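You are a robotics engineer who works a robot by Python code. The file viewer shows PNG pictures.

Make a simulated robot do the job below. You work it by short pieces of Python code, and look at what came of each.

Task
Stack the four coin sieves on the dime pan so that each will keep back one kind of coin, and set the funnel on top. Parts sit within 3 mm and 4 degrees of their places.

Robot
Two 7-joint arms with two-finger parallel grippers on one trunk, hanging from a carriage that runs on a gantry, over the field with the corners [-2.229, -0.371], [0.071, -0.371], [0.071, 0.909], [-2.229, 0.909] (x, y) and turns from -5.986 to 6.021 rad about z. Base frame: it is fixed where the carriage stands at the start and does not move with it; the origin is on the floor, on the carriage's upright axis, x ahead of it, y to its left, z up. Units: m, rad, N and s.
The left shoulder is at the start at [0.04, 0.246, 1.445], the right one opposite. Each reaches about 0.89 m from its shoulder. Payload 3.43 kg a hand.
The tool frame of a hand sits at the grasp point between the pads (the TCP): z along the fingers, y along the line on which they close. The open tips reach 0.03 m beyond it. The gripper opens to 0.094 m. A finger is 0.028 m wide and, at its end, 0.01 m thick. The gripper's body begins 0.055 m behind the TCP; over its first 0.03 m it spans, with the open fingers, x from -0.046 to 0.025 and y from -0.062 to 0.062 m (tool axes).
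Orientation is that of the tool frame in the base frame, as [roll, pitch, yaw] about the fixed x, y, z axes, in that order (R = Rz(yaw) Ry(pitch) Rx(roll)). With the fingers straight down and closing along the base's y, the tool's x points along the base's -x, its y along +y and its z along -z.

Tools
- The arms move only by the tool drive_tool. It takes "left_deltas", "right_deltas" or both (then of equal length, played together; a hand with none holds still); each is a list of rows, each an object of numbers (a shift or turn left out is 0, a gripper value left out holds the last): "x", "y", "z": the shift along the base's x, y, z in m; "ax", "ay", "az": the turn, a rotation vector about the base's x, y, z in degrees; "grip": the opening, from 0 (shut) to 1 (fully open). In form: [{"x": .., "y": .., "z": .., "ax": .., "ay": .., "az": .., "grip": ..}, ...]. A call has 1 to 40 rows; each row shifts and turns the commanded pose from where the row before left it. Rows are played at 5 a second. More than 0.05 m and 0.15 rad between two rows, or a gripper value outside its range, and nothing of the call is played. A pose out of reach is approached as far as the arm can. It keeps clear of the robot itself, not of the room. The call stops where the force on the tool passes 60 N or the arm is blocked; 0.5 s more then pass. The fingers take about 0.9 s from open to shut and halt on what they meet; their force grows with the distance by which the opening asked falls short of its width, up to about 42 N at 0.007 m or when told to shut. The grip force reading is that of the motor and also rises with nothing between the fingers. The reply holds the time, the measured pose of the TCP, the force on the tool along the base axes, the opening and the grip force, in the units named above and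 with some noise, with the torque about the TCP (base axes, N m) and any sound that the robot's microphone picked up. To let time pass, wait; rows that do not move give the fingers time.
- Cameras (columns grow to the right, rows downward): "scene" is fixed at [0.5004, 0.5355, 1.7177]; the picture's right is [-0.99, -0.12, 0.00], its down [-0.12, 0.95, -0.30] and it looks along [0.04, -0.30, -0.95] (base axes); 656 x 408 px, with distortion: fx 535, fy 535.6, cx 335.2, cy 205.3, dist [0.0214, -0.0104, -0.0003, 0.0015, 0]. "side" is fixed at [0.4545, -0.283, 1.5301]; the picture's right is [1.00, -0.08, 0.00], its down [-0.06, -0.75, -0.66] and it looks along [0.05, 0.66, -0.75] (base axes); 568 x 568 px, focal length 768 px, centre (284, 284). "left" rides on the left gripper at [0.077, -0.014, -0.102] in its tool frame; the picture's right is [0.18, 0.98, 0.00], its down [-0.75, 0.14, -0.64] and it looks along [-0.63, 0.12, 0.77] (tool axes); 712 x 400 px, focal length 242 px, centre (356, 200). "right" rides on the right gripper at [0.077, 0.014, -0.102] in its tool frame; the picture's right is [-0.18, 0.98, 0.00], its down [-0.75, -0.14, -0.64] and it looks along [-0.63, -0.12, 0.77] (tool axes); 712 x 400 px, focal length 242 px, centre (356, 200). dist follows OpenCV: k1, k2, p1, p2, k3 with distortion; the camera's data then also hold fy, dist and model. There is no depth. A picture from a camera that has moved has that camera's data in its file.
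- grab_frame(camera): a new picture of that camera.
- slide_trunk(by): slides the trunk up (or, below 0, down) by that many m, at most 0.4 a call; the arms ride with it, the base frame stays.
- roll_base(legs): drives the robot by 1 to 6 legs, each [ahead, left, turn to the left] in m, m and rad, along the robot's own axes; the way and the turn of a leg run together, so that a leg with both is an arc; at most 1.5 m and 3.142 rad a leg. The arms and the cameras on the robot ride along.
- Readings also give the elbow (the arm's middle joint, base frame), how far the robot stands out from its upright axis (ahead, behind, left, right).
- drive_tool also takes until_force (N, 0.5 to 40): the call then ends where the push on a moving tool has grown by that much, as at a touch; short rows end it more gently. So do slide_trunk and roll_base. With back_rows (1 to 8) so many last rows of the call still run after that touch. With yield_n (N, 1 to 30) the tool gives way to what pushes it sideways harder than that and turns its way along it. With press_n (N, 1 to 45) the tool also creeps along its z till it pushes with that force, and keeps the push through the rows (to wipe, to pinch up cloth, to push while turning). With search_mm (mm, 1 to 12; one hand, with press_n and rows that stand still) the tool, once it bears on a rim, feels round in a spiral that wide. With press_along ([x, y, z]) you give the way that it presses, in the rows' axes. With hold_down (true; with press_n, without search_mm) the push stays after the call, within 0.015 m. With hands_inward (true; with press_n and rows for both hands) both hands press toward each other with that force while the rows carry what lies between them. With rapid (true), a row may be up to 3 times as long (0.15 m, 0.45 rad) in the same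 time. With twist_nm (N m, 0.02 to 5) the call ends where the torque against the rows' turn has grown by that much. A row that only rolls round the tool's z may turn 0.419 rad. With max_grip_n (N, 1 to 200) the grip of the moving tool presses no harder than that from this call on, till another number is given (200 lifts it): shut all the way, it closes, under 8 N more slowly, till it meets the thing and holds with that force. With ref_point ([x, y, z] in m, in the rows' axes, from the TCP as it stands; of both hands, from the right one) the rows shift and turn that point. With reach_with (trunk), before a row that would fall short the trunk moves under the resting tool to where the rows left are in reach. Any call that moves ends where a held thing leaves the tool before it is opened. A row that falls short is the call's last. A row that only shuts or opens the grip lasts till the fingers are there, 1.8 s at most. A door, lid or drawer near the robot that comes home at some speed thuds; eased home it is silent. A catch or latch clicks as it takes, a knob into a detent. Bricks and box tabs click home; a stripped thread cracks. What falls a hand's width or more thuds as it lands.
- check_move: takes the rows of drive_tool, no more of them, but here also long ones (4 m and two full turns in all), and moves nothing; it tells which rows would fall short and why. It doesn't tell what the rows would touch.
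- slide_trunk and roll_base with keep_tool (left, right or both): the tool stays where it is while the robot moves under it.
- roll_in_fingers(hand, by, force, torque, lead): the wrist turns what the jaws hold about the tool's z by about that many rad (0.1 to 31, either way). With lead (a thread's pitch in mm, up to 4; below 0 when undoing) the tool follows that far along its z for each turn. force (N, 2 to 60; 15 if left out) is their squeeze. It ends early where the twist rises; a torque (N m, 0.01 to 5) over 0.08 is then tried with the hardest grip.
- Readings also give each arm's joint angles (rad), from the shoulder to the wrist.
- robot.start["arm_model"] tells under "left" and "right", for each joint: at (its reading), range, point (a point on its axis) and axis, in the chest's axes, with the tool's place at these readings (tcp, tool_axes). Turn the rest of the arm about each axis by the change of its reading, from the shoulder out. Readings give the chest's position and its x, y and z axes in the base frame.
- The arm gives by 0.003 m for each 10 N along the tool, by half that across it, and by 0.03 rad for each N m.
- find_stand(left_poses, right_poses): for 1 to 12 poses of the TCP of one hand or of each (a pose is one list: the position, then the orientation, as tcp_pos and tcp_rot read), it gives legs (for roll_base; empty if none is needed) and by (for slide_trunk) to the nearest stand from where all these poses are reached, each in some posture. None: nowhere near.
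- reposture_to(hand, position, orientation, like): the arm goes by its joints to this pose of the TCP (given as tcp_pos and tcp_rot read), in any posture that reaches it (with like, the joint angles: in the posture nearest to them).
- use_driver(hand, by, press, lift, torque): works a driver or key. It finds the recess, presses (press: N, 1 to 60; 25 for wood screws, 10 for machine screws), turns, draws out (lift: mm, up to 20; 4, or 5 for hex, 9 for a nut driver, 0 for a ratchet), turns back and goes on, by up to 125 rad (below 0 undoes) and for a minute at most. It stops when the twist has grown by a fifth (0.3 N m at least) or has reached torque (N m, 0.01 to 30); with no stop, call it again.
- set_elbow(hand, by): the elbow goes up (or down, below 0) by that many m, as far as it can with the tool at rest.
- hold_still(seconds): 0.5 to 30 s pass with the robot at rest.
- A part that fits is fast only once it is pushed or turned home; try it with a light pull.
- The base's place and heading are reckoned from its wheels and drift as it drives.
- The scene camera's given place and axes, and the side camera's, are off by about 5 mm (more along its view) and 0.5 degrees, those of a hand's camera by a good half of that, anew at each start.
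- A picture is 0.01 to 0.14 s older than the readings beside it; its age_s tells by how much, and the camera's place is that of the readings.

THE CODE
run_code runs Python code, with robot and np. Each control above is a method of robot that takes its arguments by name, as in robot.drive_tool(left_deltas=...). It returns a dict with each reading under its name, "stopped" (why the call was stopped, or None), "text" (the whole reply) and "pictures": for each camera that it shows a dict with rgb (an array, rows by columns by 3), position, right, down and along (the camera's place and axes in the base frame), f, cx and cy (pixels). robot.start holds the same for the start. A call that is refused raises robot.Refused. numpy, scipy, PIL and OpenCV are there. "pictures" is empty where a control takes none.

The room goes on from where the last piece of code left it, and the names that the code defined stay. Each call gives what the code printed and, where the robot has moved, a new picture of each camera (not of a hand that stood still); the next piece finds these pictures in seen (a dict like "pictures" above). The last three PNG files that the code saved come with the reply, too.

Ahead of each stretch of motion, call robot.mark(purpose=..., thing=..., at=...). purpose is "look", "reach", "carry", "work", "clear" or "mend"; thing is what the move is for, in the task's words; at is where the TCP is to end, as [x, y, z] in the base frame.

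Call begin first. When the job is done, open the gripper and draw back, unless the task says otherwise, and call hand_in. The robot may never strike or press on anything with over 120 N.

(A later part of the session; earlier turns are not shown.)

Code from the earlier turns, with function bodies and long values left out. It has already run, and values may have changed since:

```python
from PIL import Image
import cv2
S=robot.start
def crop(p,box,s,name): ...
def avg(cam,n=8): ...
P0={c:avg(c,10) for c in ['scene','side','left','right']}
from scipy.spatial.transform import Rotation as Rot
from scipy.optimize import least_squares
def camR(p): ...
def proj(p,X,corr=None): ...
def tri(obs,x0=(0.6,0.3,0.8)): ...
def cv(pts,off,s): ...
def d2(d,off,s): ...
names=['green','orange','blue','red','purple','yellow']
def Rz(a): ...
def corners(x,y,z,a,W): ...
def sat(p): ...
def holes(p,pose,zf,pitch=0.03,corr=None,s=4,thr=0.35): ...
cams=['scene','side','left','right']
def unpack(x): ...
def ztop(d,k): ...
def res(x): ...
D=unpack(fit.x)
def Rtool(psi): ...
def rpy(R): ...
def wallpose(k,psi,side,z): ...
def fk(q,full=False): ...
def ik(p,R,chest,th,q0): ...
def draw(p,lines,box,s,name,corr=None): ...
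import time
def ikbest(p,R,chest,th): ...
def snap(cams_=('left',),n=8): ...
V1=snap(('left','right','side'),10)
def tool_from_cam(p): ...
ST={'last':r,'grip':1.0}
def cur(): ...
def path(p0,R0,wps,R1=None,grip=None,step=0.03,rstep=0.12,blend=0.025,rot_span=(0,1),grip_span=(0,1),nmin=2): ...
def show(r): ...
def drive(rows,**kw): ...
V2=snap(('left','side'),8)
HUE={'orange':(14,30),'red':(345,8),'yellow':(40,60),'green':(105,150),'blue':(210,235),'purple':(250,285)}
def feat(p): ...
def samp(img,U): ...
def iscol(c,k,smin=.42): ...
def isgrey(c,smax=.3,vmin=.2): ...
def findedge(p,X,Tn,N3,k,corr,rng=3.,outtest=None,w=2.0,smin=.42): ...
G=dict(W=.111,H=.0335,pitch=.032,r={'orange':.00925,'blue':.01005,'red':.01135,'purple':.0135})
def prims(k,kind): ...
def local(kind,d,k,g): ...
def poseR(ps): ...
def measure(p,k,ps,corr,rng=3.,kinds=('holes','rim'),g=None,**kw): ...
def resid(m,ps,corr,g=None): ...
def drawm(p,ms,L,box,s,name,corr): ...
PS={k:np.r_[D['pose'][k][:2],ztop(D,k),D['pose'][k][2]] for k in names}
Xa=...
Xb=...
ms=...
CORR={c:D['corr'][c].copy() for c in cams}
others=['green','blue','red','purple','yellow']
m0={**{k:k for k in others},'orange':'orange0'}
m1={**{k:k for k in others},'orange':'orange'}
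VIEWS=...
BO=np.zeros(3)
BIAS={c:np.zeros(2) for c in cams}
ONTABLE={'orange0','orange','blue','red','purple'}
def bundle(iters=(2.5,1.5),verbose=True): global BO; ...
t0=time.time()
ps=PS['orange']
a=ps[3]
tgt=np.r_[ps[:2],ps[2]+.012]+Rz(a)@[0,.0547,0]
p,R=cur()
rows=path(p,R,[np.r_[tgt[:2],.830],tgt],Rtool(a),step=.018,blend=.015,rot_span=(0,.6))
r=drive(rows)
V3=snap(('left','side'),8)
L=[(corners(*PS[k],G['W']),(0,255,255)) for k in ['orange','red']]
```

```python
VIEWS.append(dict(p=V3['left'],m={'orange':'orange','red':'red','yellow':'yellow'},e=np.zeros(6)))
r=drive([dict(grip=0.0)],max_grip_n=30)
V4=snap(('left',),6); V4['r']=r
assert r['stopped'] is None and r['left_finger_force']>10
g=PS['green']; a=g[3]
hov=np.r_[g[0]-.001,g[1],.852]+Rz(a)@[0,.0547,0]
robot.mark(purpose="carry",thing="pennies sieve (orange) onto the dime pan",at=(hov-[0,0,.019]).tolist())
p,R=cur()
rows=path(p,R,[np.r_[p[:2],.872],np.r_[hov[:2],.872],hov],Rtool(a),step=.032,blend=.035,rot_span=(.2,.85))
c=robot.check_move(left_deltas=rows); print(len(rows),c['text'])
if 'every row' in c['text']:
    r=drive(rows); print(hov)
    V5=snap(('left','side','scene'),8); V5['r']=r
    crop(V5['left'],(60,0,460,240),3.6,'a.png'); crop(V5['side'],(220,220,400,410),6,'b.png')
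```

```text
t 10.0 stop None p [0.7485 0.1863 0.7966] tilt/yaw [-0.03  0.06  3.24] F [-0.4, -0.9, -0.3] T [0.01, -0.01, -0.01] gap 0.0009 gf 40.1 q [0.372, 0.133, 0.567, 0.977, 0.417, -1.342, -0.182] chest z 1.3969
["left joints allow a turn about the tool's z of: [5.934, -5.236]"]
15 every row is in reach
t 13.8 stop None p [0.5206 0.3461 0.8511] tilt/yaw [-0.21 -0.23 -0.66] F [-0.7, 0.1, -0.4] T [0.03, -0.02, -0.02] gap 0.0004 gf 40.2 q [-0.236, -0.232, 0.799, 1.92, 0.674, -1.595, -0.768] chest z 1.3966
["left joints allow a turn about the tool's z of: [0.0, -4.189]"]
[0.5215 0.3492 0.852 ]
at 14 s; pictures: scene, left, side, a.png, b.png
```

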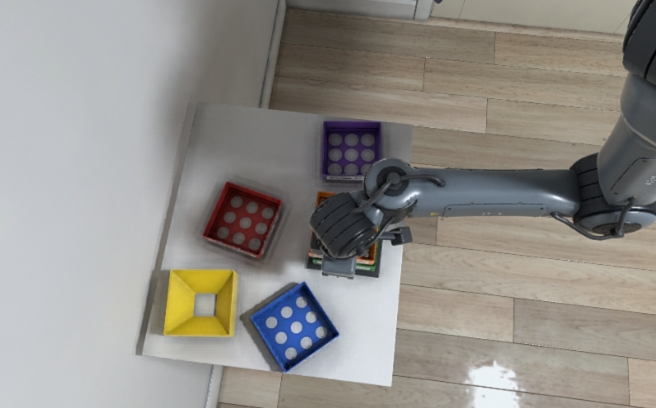

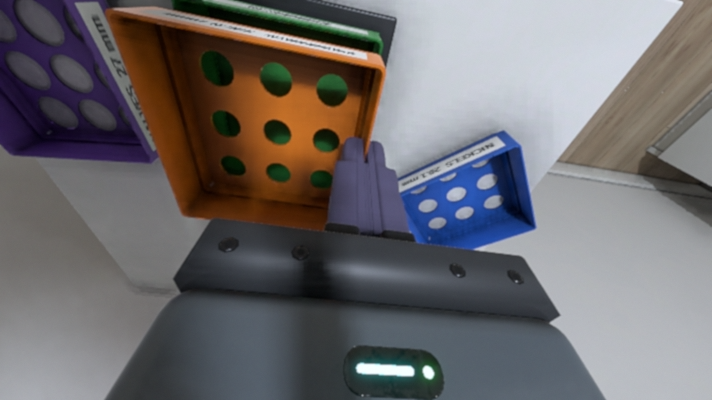

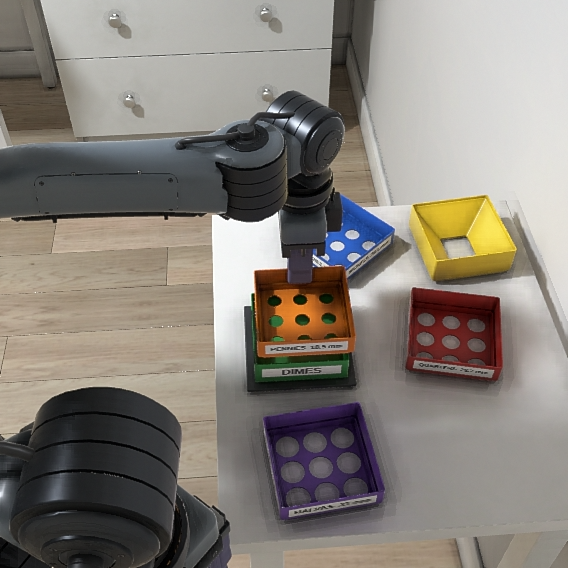

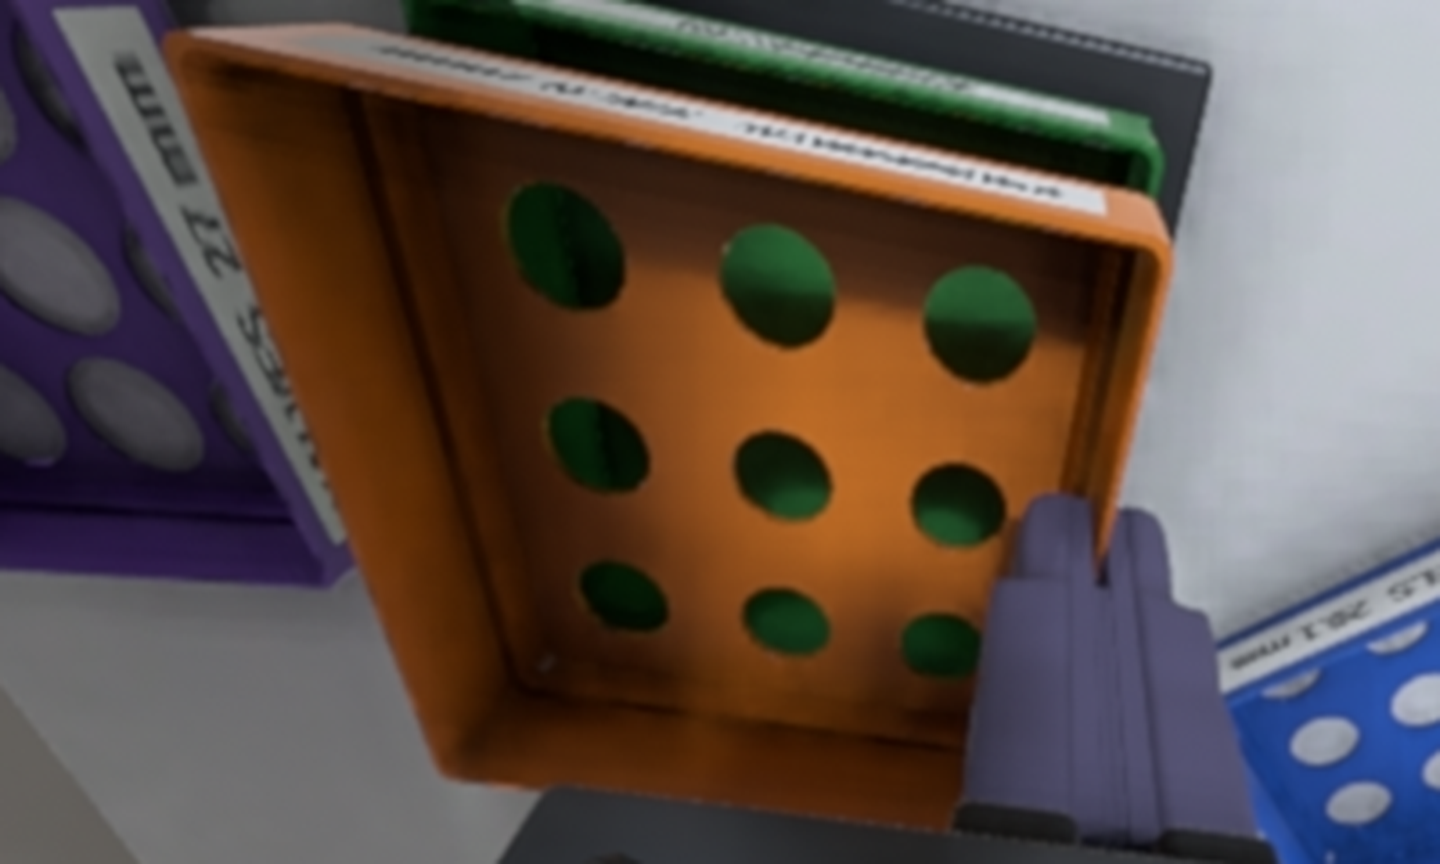

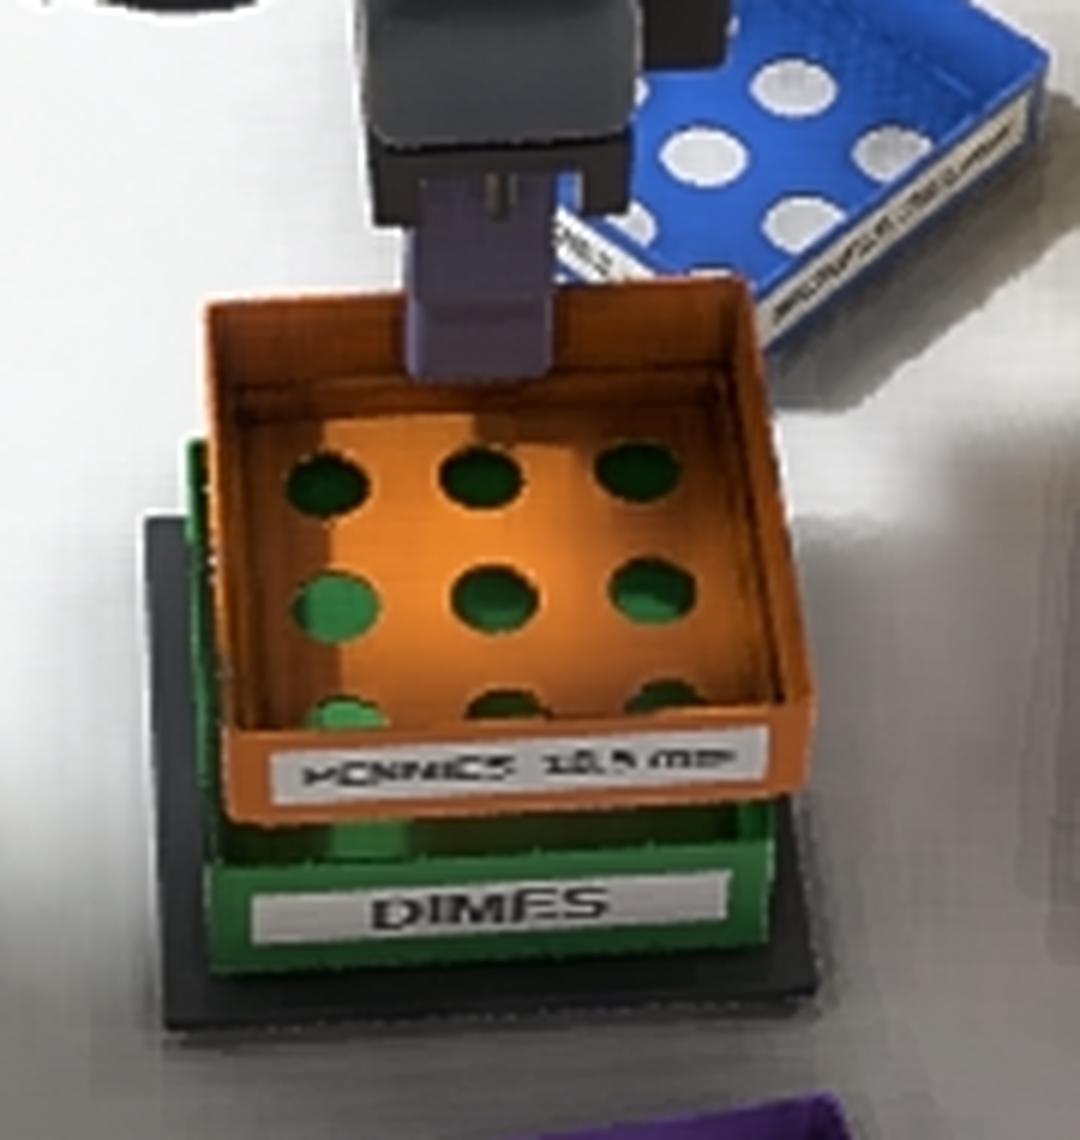

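```python
_prims0,_local0=prims,local
G.update(lw=.090,lzs=-.013,lh=.016,lzg=-.017,hw=.026,hwg=.035,hwy=.038)
def prims(k,kind):
    if kind=='label':
        o=[]
        for nx,ny in[(1,0),(0,1),(-1,0),(0,-1)]:
            for e in(-1,1):
                o+=[(nx,ny,s,e,0) for s in np.linspace(-.9,.9,12)]+[(nx,ny,e,s,1) for s in np.linspace(-.5,.5,6)]
        return np.array(o)
    if kind=='bot': return _prims0(k,'rim')
    return _prims0(k,kind)
def local(kind,d,k,g):
    z=np.zeros(len(d))
    if kind=='label':
        t=np.c_[-d[:,1],d[:,0]]; zc=g['lzg'] if k=='green' else g['lzs']
        X=np.c_[d[:,:2]*(g['W']/2+.0002)+t*d[:,2:3]*g['lw']/2,zc+d[:,3]*g['lh']/2]
        v=d[:,4:5]; T3=np.c_[t,z]; Z3=np.c_[z,z,z+1]
        return X,v*Z3+(1-v)*T3,-v*T3*np.sign(d[:,2:3])-(1-v)*Z3*np.sign(d[:,3:4])
    if kind=='bot':
        X,T_,N=_local0('rim',d,k,g); X[:,2]=-(g['hwg'] if k=='green' else g['hwy'] if k=='yellow' else g['hw']); return X,T_,np.c_[z,z,z-1]
    return _local0(kind,d,k,g)
def measure(p,k,ps,corr,rng=3.,kinds=('holes','rim','label','bot'),g=None):
    g=g or G; R=poseR(ps); out=[]; cp=np.array(p['position']); c=(cp-ps[:3])@R
    for kind in kinds:
        if kind=='holes' and k in('green','yellow'): continue
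        if kind=='label' and k=='yellow': continue
        if kind=='bot' and k!='green': continue
        d=prims(k,kind); Xl,Tn,N=local(kind,d,k,g); X=Xl@R.T+ps[:3]; Tn=Tn@R.T; N=N@R.T
        keep=((X-cp)@camR(p)[2])>.03; kw=dict(outtest=lambda C:~iscol(C,k,.33))
        face=((c-Xl)[:,:2]*d[:,:2]).sum(1)
        if kind=='rim': keep&=face<-.004
        elif kind=='bot': keep&=face>.004
        elif kind=='label':
            # the label has to be tall enough in the picture
            Xa=Xl.copy();Xb=Xl.copy();zc=g['lzg'] if k=='green' else g['lzs'];Xa[:,2]=zc+g['lh']/2;Xb[:,2]=zc-g['lh']/2
            Ua,Ub=proj(p,Xa@R.T+ps[:3],corr),proj(p,Xb@R.T+ps[:3],corr); t=proj(p,Xa@R.T+ps[:3]+np.c_[-d[:,1],d[:,0],0*d[:,0]]@R.T*1e-3,corr)-Ua; t/=np.linalg.norm(t,axis=1)[:,None]
            hh=np.abs((Ub-Ua)[:,0]*t[:,1]-(Ub-Ua)[:,1]*t[:,0]); keep&=(face>.004)&(hh>5); kw=dict(outtest=lambda C:isgrey(C,.3,.25),w=1.5)
        else:
            t=(0-Xl[:,2])/(c[2]-Xl[:,2]); Y=Xl+(c-Xl)*t[:,None]; keep&=np.abs(Y[:,:2]).max(1)<g['W']/2-.005
        if keep.sum()==0: continue
        M,n,ok=findedge(p,X[keep],Tn[keep],N[keep],k,corr,rng,**kw)
        if ok.sum(): out.append(dict(p=p,k=k,kind=kind,d=d[keep][ok],M=M[ok],n=n[ok]))
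    return out
GK=['W','H','pitch','lw','lzs','lh','lzg','hwg']
KI={'holes':0,'rim':1,'bot':1,'label':2}
BIAS={c:np.r_[BIAS[c][:2],0] for c in cams}
def topre(ps,bo):
    q=ps.copy(); q[:3]=Rz(bo[2])@(ps[:3]-[.6,.3,0])+[.6,.3,0]+[bo[0],bo[1],0]; q[3]+=bo[2]; return q
from scipy.sparse import lil_matrix
def bundle(iters=(2.5,1.5),verbose=True,showkeys=None):
    global BO
    for rng in iters:
        keys=sorted({key for v in VIEWS for key in v['m'].values()}); MS=[]
        for vi,v in enumerate(VIEWS):
            c=v['p']['cam']
            for k,key in v['m'].items():
                ps=topre(PS[key],BO) if v.get('pre') else PS[key]
                for m in measure(v['p'],k,ps,CORR[c]+v['e'],rng,kinds=v.get('kinds',{}).get(k,('holes','rim','label','bot'))):
                    if len(m['M'])>=4: m['vi']=vi;m['key']=key;MS.append(m)
        hv=[i for i,v in enumerate(VIEWS) if v['p']['cam'] in('left','right')]
        idx={};x0=[]
        def add(n,val): idx[n]=np.arange(len(x0),len(x0)+len(val)); x0.extend(val)
        for c in cams: add(c,CORR[c]); add('b'+c,BIAS[c]*1e-3)
        for key in keys: add('p'+key,PS[key])
        for i in hv: add(('e',i),VIEWS[i]['e'])
        add('bo',BO); add('g',[G[k] for k in GK]); add('zs',[PS['purple'][2]]); x=np.array(x0); xs=x.copy()
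        def fm(m,x):
            g=dict(G); g.update(zip(GK,x[idx['g']])); v=VIEWS[m['vi']]; c=v['p']['cam']; ps=x[idx['p'+m['key']]]
            if v.get('pre'): ps=topre(ps,x[idx['bo']])
            return resid(m,ps,x[idx[c]]+(x[idx['e',m['vi']]] if m['vi'] in hv else 0),g)+x[idx['b'+c]][KI[m['kind']]]*1e3
        def fp(x):
            r=[]
            for c in cams:
                sp,sr=(np.array([.004,.004,.006]),np.radians(.4)) if c in('scene','side') else (np.array([.002,.002,.003]),np.radians(.3))
                r+=[x[idx[c]][:3]/sp,x[idx[c]][3:]/sr,x[idx['b'+c]]/0.0004]
            for i in hv: r+=[x[idx['e',i]][:3]/.0004,x[idx['e',i]][3:]/.0015]
            r.append(x[idx['bo']]/[.003,.003,.005]); r.append((x[idx['g']]-xs[idx['g']])/.005)
            for key in keys:
                ps=x[idx['p'+key]]
                if key in ONTABLE: r.append((ps[2:3]-x[idx['zs']])/.0001)
                r.append((ps[:4]-PS[key][:4])/[.01,.01,.01,.1])
                if len(ps)>4: r.append(ps[4:]/.05)
            return np.concatenate(r)
        for it in range(4):
            r0=fp(x); J=np.array([(fp(x+np.eye(len(x))[j]*1e-6)-r0)/1e-6 for j in range(len(x))]).T
            Hs=J.T@J; b=J.T@r0; alle=[]
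            for m in MS:
                v=VIEWS[m['vi']]; c=v['p']['cam']
                js=np.r_[idx[c],idx['b'+c],idx['p'+m['key']],idx['g'],idx['bo'] if v.get('pre') else [],idx['e',m['vi']] if m['vi'] in hv else []].astype(int)
                e=fm(m,x); Jm=np.zeros((len(e),len(js)))
                for n_,j in enumerate(js):
                    y=x.copy(); y[j]+=1e-6; Jm[:,n_]=(fm(m,y)-e)/1e-6
                w=1/(1+(e/.5)**2)/.8**2; m['e']=e; alle.append(e)
                Hs[np.ix_(js,js)]+=Jm.T@(Jm*w[:,None]); b[js]+=Jm.T@(w*e)
            x=x-np.linalg.solve(Hs,b)
        for c in cams: CORR[c]=x[idx[c]].copy(); BIAS[c]=x[idx['b'+c]]*1e3
        for key in keys: PS[key]=x[idx['p'+key]].copy()
        for i in hv: VIEWS[i]['e']=x[idx['e',i]].copy()
        BO=x[idx['bo']].copy(); G.update(zip(GK,map(float,x[idx['g']])))
    C=np.linalg.inv(Hs); sd=np.sqrt(np.diag(C)); ST['cov']=(C,idx)
    if verbose:
        alle=np.concatenate(alle); print('n',len(alle),'med px',np.median(np.abs(alle)))
        for c in cams: print(c,CORR[c][:3]*1e3,np.degrees(CORR[c][3:]),'bias',BIAS[c],'sd',sd[idx[c]][:3]*1e3)
        for key in (showkeys or keys): print(key,PS[key][:3],np.degrees(PS[key][3:]),'sd',sd[idx['p'+key]][:3]*1e3)
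        print('e',[np.round(np.r_[VIEWS[i]['e'][:3]*1e3,np.degrees(VIEWS[i]['e'][3:])],2).tolist() for i in hv[-3:]])
        print(BO,{k:round(G[k],4) for k in GK})
    return MS
def rel(a,b):
    C,idx=ST['cov']; ia,ib=idx['p'+a][:4],idx['p'+b][:4]
    sd=np.sqrt(np.diag(C[np.ix_(ia,ia)]+C[np.ix_(ib,ib)]-2*C[np.ix_(ia,ib)])); d=PS[a][:4]-PS[b][:4]; d[3]=(d[3]+np.pi/4)%(np.pi/2)-np.pi/4
    print(a,'-',b,'mm',d[:3]*1e3,'deg',round(np.degrees(d[3]),2),'sd',sd[:3]*1e3,round(np.degrees(sd[3]),2)); return d
def heldguess(r):
    p=np.array(r['left_tcp_pos']);R=Rot.from_euler('xyz',r['left_tcp_rot']).as_matrix(); a=Rot.from_matrix(R@Rtool(0).T).as_euler('xyz')[2]
    return np.r_[p+R@[0,-.0547,.012],a,0,0]
PS['orangeH']=heldguess(V5['r'])
PS['green'][0]-=.002
VIEWS.append(dict(p=V5['left'],m={'orange':'orangeH','green':'green','purple':'purple','blue':'blue'},e=np.zeros(6)))
VIEWS.append(dict(p=V5['side'],m={'orange':'orangeH','green':'green','purple':'purple','red':'red','yellow':'yellow'},e=np.zeros(6)))
t0=time.time(); MS=bundle((4,2.5,1.5)); print(time.time()-t0); rel('orangeH','green')
def box(ps,k): 
    R=poseR(ps); h=G['hwg'] if k=='green' else G['hwy'] if k=='yellow' else G['hw']
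    return [(corners(0,0,0,0,G['W'])@R.T+ps[:3],(0,255,255)),(corners(0,0,-h,0,G['W'])@R.T+ps[:3],(255,0,255))]
L=box(PS['orangeH'],'orange')+box(PS['green'],'green')
drawm(V5['left'],MS,L,(90,0,420,230),4.4,'a.png',CORR['left']+VIEWS[-2]['e']); drawm(V5['side'],MS,L,(235,255,370,400),8,'b.png',CORR['side'])
```

```text
n 6743 med px 0.15393907206251084
scene [-0.1747 -1.815  -6.2197] [ 0.085   0.4793 -0.2069] bias [ 0.0063 -0.1631  0.    ] sd [2.0533 2.1858 1.8626]
side [ 0.0396  0.9559 -1.995 ] [-0.1221  0.013   0.1681] bias [ 0.2118 -0.2522 -0.2026] sd [1.3863 1.3314 1.5935]
left [-2.1385  1.02    0.2944] [ 0.0769  0.1431 -0.0885] bias [ 0.1892 -0.4107 -0.4756] sd [0.6986 1.0326 1.2524]
right [-1.3966 -1.4992  1.1191] [-0.0255  0.0313  0.1076] bias [ 0.2454 -0.1625 -0.1645] sd [0.9821 1.2262 1.4126]
blue [0.588  0.466  0.7828] [-48.9146] sd [0.7803 0.79   1.5401]
green [0.5169 0.2943 0.7925] [-0.6652] sd [0.697  0.7255 1.5362]
orange [0.7528 0.1301 0.7828] [3.2234] sd [0.7081 0.7293 1.5368]
orange0 [0.7004 0.1329 0.7827] [0.7858] sd [0.6949 0.7261 1.5397]
orangeH [0.5211 0.2933 0.8366] [-0.6014 -0.086  -0.1438] sd [0.6901 0.712  1.5167]
purple [0.5279 0.1243 0.7827] [6.0517] sd [0.6995 0.7082 1.5368]
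red [0.7114 0.2865 0.7828] [-13.1482] sd [0.689  0.7126 1.5398]
yellow [0.7564 0.447  0.7947] [6.3711] sd [0.8179 0.8226 1.5538]
e [[0.33, -0.24, 0.19, -0.08, -0.07, -0.01], [-0.09, -0.32, 0.44, 0.03, 0.07, -0.12], [-0.34, 0.64, -0.4, 0.06, 0.03, 0.1]]
[ 0.0015 -0.0003  0.0001] {'W': 0.1125, 'H': 0.0328, 'pitch': 0.0321, 'lw': 0.0941, 'lzs': -0.0127, 'lh': 0.0159, 'lzg': -0.0167, 'hwg': 0.0353}
5.076082468032837
orangeH - green mm [ 4.2261 -0.9778 44.1257] deg 0.06 sd [0.1577 0.2213 0.2582] 0.14
at 14 s; pictures: a.png, b.png
```

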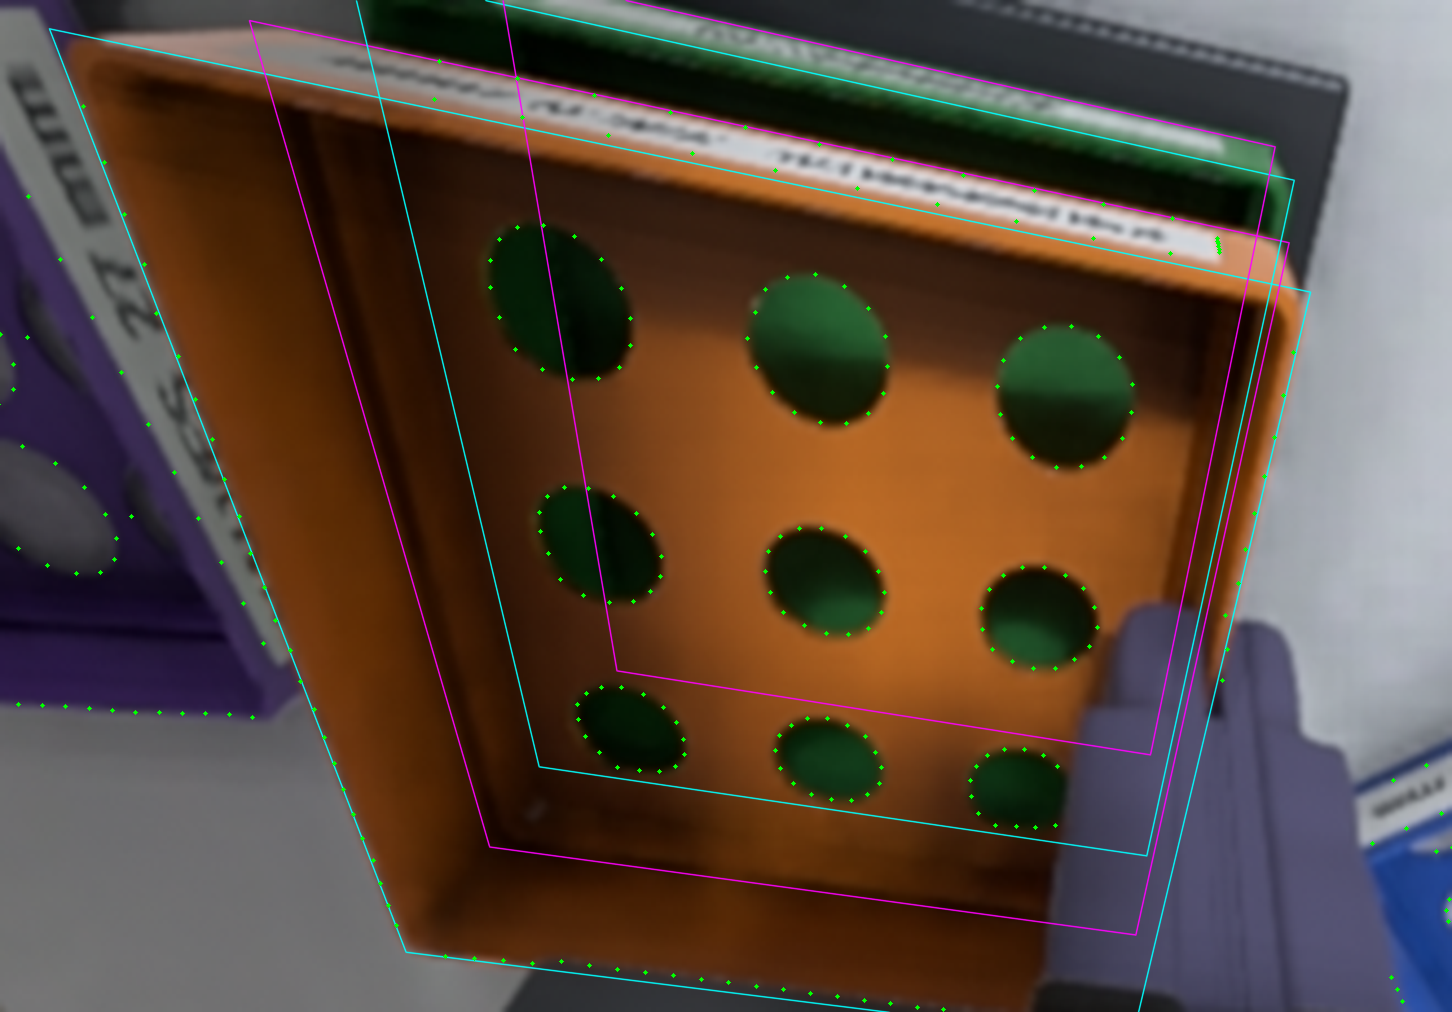

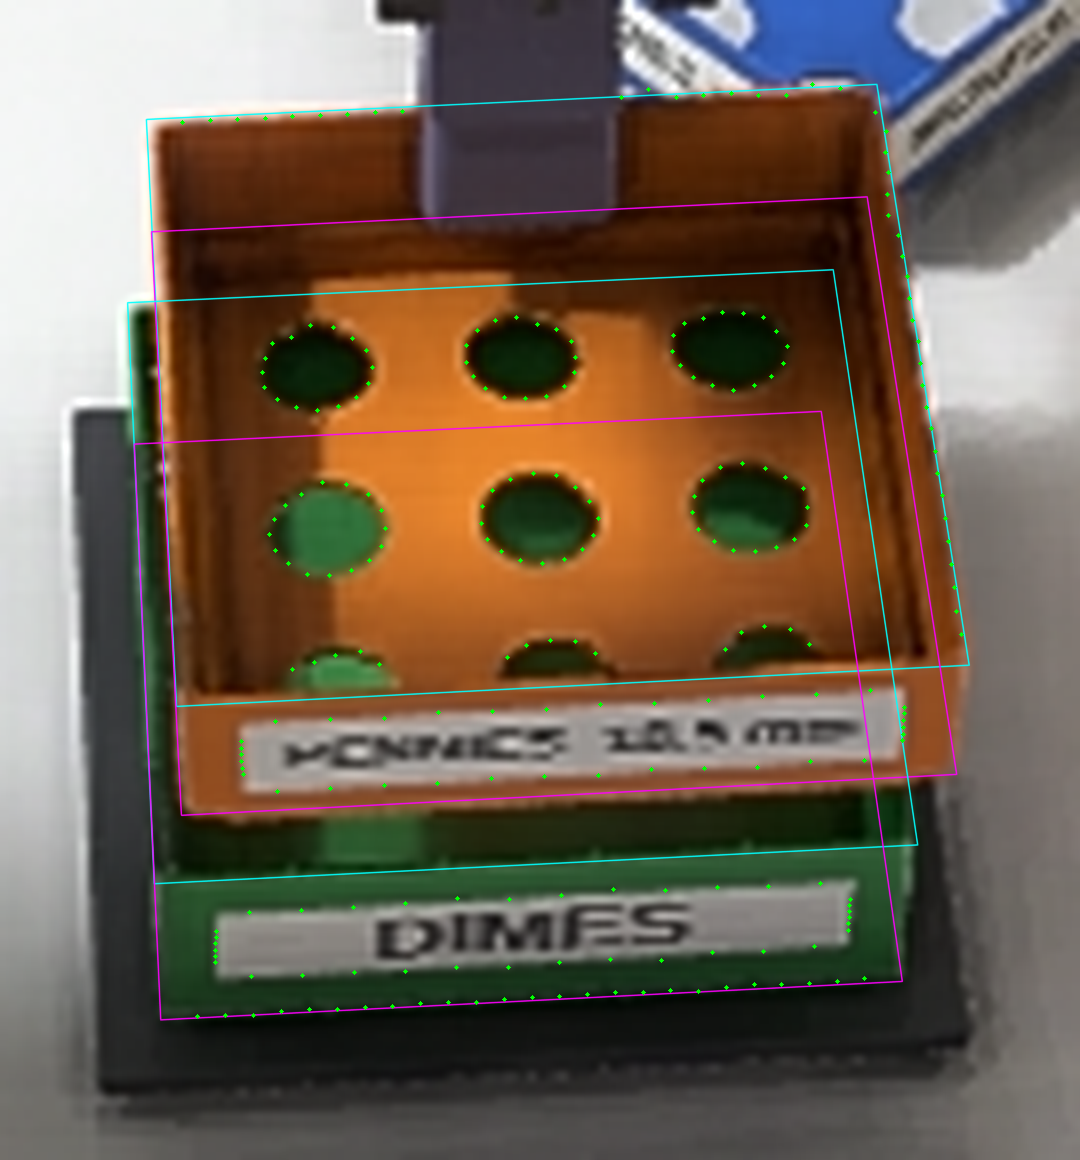

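```python
obs=[(S,P0['left']),(V2['r'],V2['left']),(V3['r'],V3['left']),(V4['r'],V4['left']),(V5['r'],V5['left'])]
for r_,p_ in obs:
    Rt=Rot.from_euler('xyz',r_['left_tcp_rot']).as_matrix(); print(Rt.T@(p_['position']-r_['left_tcp_pos']),np.degrees(Rot.from_matrix(camR(p_)@Rt).as_rotvec()))
RCT=Rot.from_matrix([camR(p_)@Rot.from_euler('xyz',r_['left_tcp_rot']).as_matrix() for r_,p_ in obs]).mean().as_matrix()
OFF=np.array([.0768,-.014,-.1022])
def tcp_cam(p):
    R=camR(p).T@RCT; return p['position']-R@OFF,R
for r_,p_ in obs:
    t,R=tcp_cam(p_); print(t,np.degrees(Rot.from_matrix(R@Rtool(0).T).as_euler('xyz')),r_['left_tcp_pos'])
print(V5['r']['pictures']['left']['position'],V5['left']['position'],seen['left']['position'])
print(V5['r']['text'])
rows=[dict(x=-.002,y=.0005,z=-.002),dict(x=-.0022,y=.0005,z=-.003)]+[dict(z=-.004)]*4
print(robot.check_move(left_deltas=rows)['text'])
```

```text
[ 0.0768 -0.0138 -0.1026] [ 33.199   27.6456 -75.9166]
[ 0.0768 -0.0151 -0.1033] [ 33.278   27.6891 -76.0462]
[ 0.0769 -0.015  -0.1038] [ 33.2563  27.5506 -75.9781]
[ 0.0769 -0.015  -0.1038] [ 33.2591  27.5444 -75.9782]
[ 0.0772 -0.0119 -0.1019] [ 33.1918  27.5404 -76.0376]
[0.369  0.4752 0.9906] [-0.0525 -0.0241  0.0821] [0.369, 0.4751, 0.9902]
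[0.6977 0.1873 0.8354] [0.0321 0.0902 0.5857] [0.6975, 0.1885, 0.8342]
[0.7485 0.1852 0.7983] [-0.0025  0.074   3.2707] [0.7486, 0.1862, 0.7967]
[0.7484 0.1854 0.7982] [0.0026 0.0766 3.2729] [0.7485, 0.1863, 0.7966]
[0.5201 0.3482 0.8507] [-0.1961 -0.1593 -0.6927] [0.5206, 0.3461, 0.8511]
Traceback (most recent call last):
  File "code20", line 11, in <module>
    print(V5['r']['pictures']['left']['position'],V5['left']['position'],seen['left']['position'])
          ~~~~~~~~~~~~~~~~~~~^^^^^^^^
KeyError: 'left'
at 14 s; pictures: none, as the robot has not moved
```

```python
rows=[dict(x=-.0024,y=.0006,z=-.001),dict(x=-.0018,y=.0004,z=-.003),dict(z=-.003),dict(z=-.003),dict(z=-.003),dict(z=-.002)]+[dict(z=-.0012)]*6
r=drive(rows,until_force=4)
V6=snap(('left','side'),8); V6['r']=r
print(tcp_cam(V6['left'])[0]-tcp_cam(V5['left'])[0])
PS['orangeS']=PS['orangeH'].copy(); PS['orangeS'][:3]+=tcp_cam(V6['left'])[0]-tcp_cam(V5['left'])[0]
VIEWS.append(dict(p=V6['left'],m={'orange':'orangeS','green':'green','purple':'purple','blue':'blue'},e=np.zeros(6)))
VIEWS.append(dict(p=V6['side'],m={'orange':'orangeS','green':'green'},e=np.zeros(6)))
MS=bundle((2.5,1.5),showkeys=['green','orangeS']); rel('orangeS','green')
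crop(V6['left'],(60,0,460,240),3.6,'a.png'); crop(V6['side'],(220,220,400,410),6,'b.png')
```

```text
t 16.7 stop stopped in row 12 (left hand): the force on the tool changed by as much as was asked; the commanded pose now lies on the row's line, as far along as the tool got p [0.5173 0.3503 0.8341] tilt/yaw [-0.21 -0.11 -0.66] F [0.1, -0.9, -0.4] T [0.04, 0.05, -0.04] gap 0.0004 gf 40.2 q [-0.185, -0.234, 0.806, 1.852, 0.904, -1.543, -1.004] chest z 1.3944
["left joints allow a turn about the tool's z of: [0.0, -4.538]", "stopped in row 12 (left hand): the force on the tool changed by as much as was asked; the commanded pose now lies on the row's line, as far along as the tool got"]
[-0.0034  0.0008 -0.0163]
n 7487 med px 0.16221338654181164
scene [-0.4405 -1.7564 -6.4104] [ 0.0839  0.4693 -0.2196] bias [ 0.0054 -0.1534  0.    ] sd [2.0263 2.1777 1.7913]
side [ 0.0883  1.2415 -1.9462] [-0.1412  0.009   0.1607] bias [ 0.2366 -0.2734 -0.1768] sd [1.304  1.2985 1.5034]
left [-2.1146  0.9759  0.3346] [ 0.094   0.133  -0.0968] bias [ 0.2427 -0.4221 -0.4679] sd [0.6854 1.0178 1.2356]
right [-1.4081 -1.4448  1.1039] [-0.0273  0.0312  0.1022] bias [ 0.2425 -0.1579 -0.1345] sd [0.9238 1.2015 1.3778]
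green [0.517  0.2944 0.7925] [-0.6675] sd [0.6734 0.7014 1.5056]
orangeS [0.5173 0.2946 0.8193] [-0.5275  0.1581  0.0995] sd [0.6717 0.6944 1.4941]
e [[-0.12, -0.28, 0.43, 0.03, 0.08, -0.11], [-0.34, 0.74, -0.44, 0.06, 0.04, 0.1], [0.05, -0.22, 0.1, -0.0, -0.06, -0.0]]
[ 0.0015 -0.0003  0.0002] {'W': 0.1125, 'H': 0.0328, 'pitch': 0.0321, 'lw': 0.0942, 'lzs': -0.0127, 'lh': 0.016, 'lzg': -0.0167, 'hwg': 0.0354}
orangeS - green mm [ 0.2641  0.2417 26.8279] deg 0.14 sd [0.1466 0.2079 0.2402] 0.13
at 17 s; pictures: scene, left, side, a.png, b.png
```

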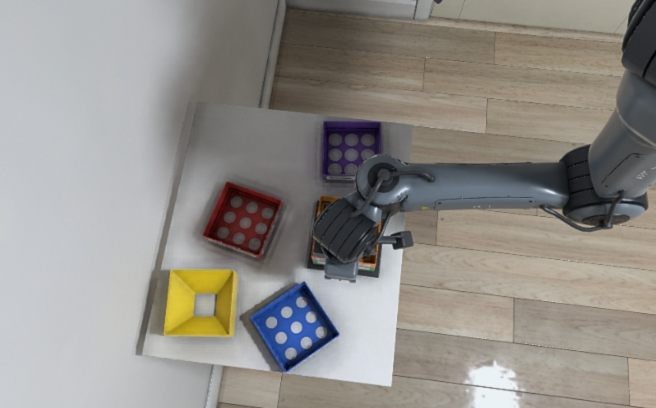

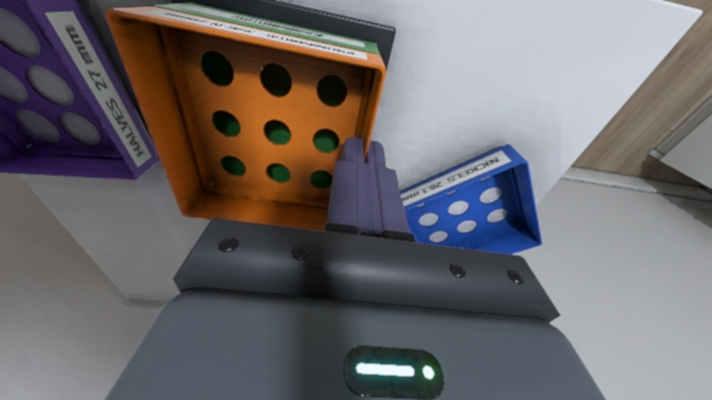

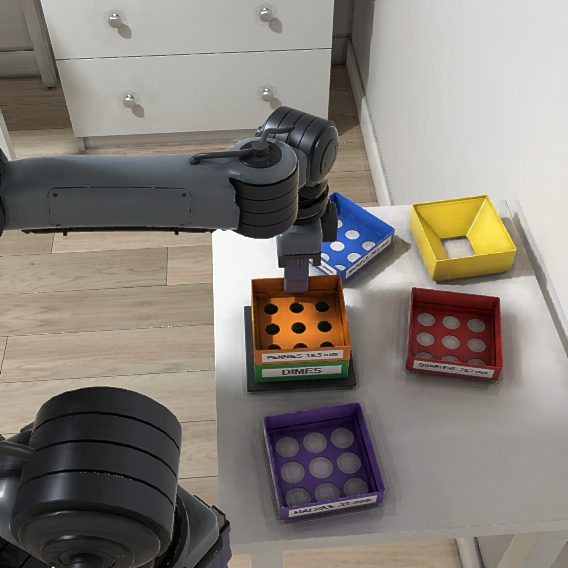

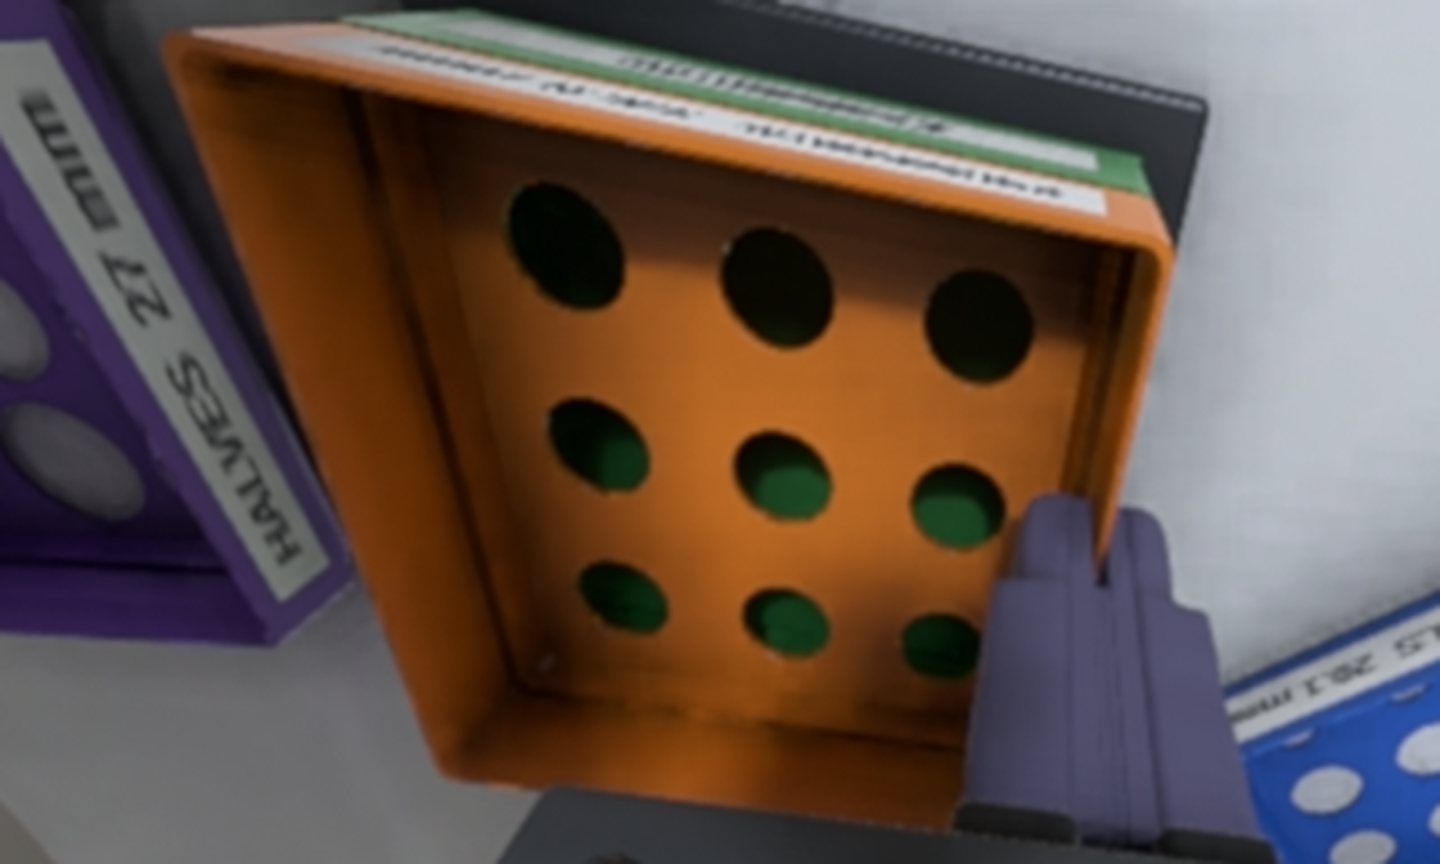

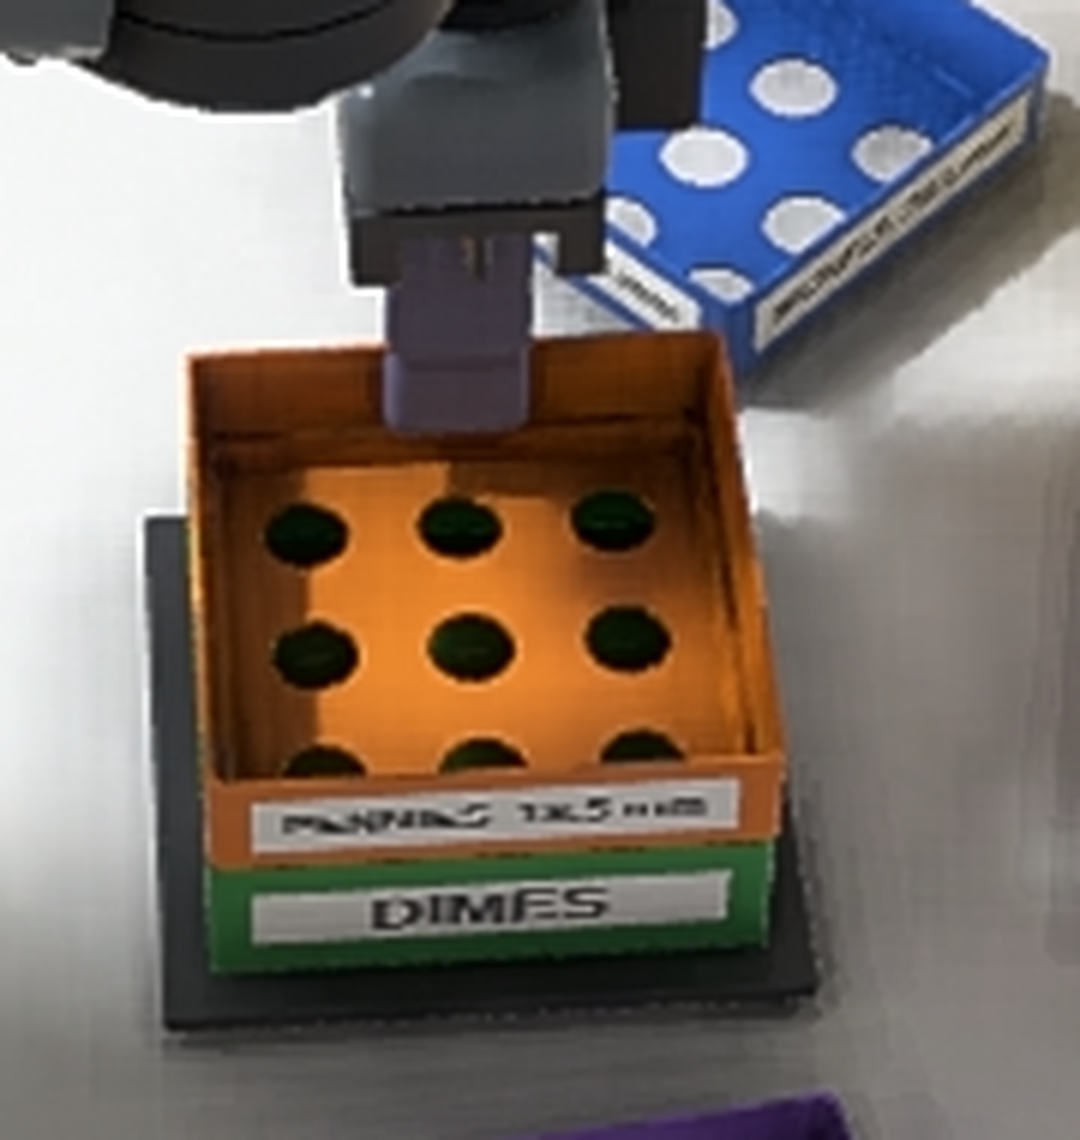

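```python
def here():
    return tcp_cam(robot.grab_frame(camera='left')['pictures']['left'])
def grasp_pose(k,a):
    ps=PS[k]; return np.r_[ps[:2],ps[2]+.013]+Rz(a)@[0,.0545,0]
aB=PS['blue'][3]+np.pi/2; gB=grasp_pose('blue',aB)
p,R=here()
pre=gB+[0,0,.032]
rows=path(p,R,[p+[0,0,.045],np.r_[gB[:2],p[2]+.04],pre],Rtool(aB),step=.032,blend=.03,rot_span=(.2,.9))
c=robot.check_move(left_deltas=rows); print(len(rows),c['text'])
if 'every row' in c['text']:
    robot.mark(purpose="clear",thing="pennies sieve (orange)",at=p.tolist())
    r=drive([dict(grip=.32)])
    robot.mark(purpose="reach",thing="nickels sieve (blue)",at=gB.tolist())
    r=drive(rows); print(pre,here()[0])
    V7=snap(('left','side'),8); V7['r']=r
    draw(V7['left'],box(PS['blue'],'blue'),(100,0,560,260),3.2,'a.png',CORR['left'])
    draw(V7['side'],box(PS['orangeS'],'orange')+box(PS['green'],'green'),(220,220,400,410),6,'b.png',CORR['side'])
```

```text
12 every row is in reach
t 17.4 stop None p [0.5173 0.3503 0.834 ] tilt/yaw [-0.21 -0.11 -0.66] F [-0.4, -0.1, 0.3] T [0.01, 0.01, 0.0] gap 0.03 gf 0.2 q [-0.185, -0.234, 0.808, 1.852, 0.902, -1.543, -1.004] chest z 1.3944
["left joints allow a turn about the tool's z of: [0.0, -4.538]"]
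t 20.3 stop None p [0.5526 0.5078 0.8263] tilt/yaw [ 0.32 -0.11 41.12] F [0.2, -0.6, 0.3] T [-0.03, 0.02, 0.0] gap 0.03 gf 0.0 q [0.042, 0.026, 1.276, 1.513, 0.986, -1.527, -0.799] chest z 1.3944
["left joints allow a turn about the tool's z of: [5.585, -5.411]"]
[0.5523 0.5071 0.8278] [0.5523 0.5084 0.8269]
at 20 s; pictures: scene, left, side, a.png, b.png
```

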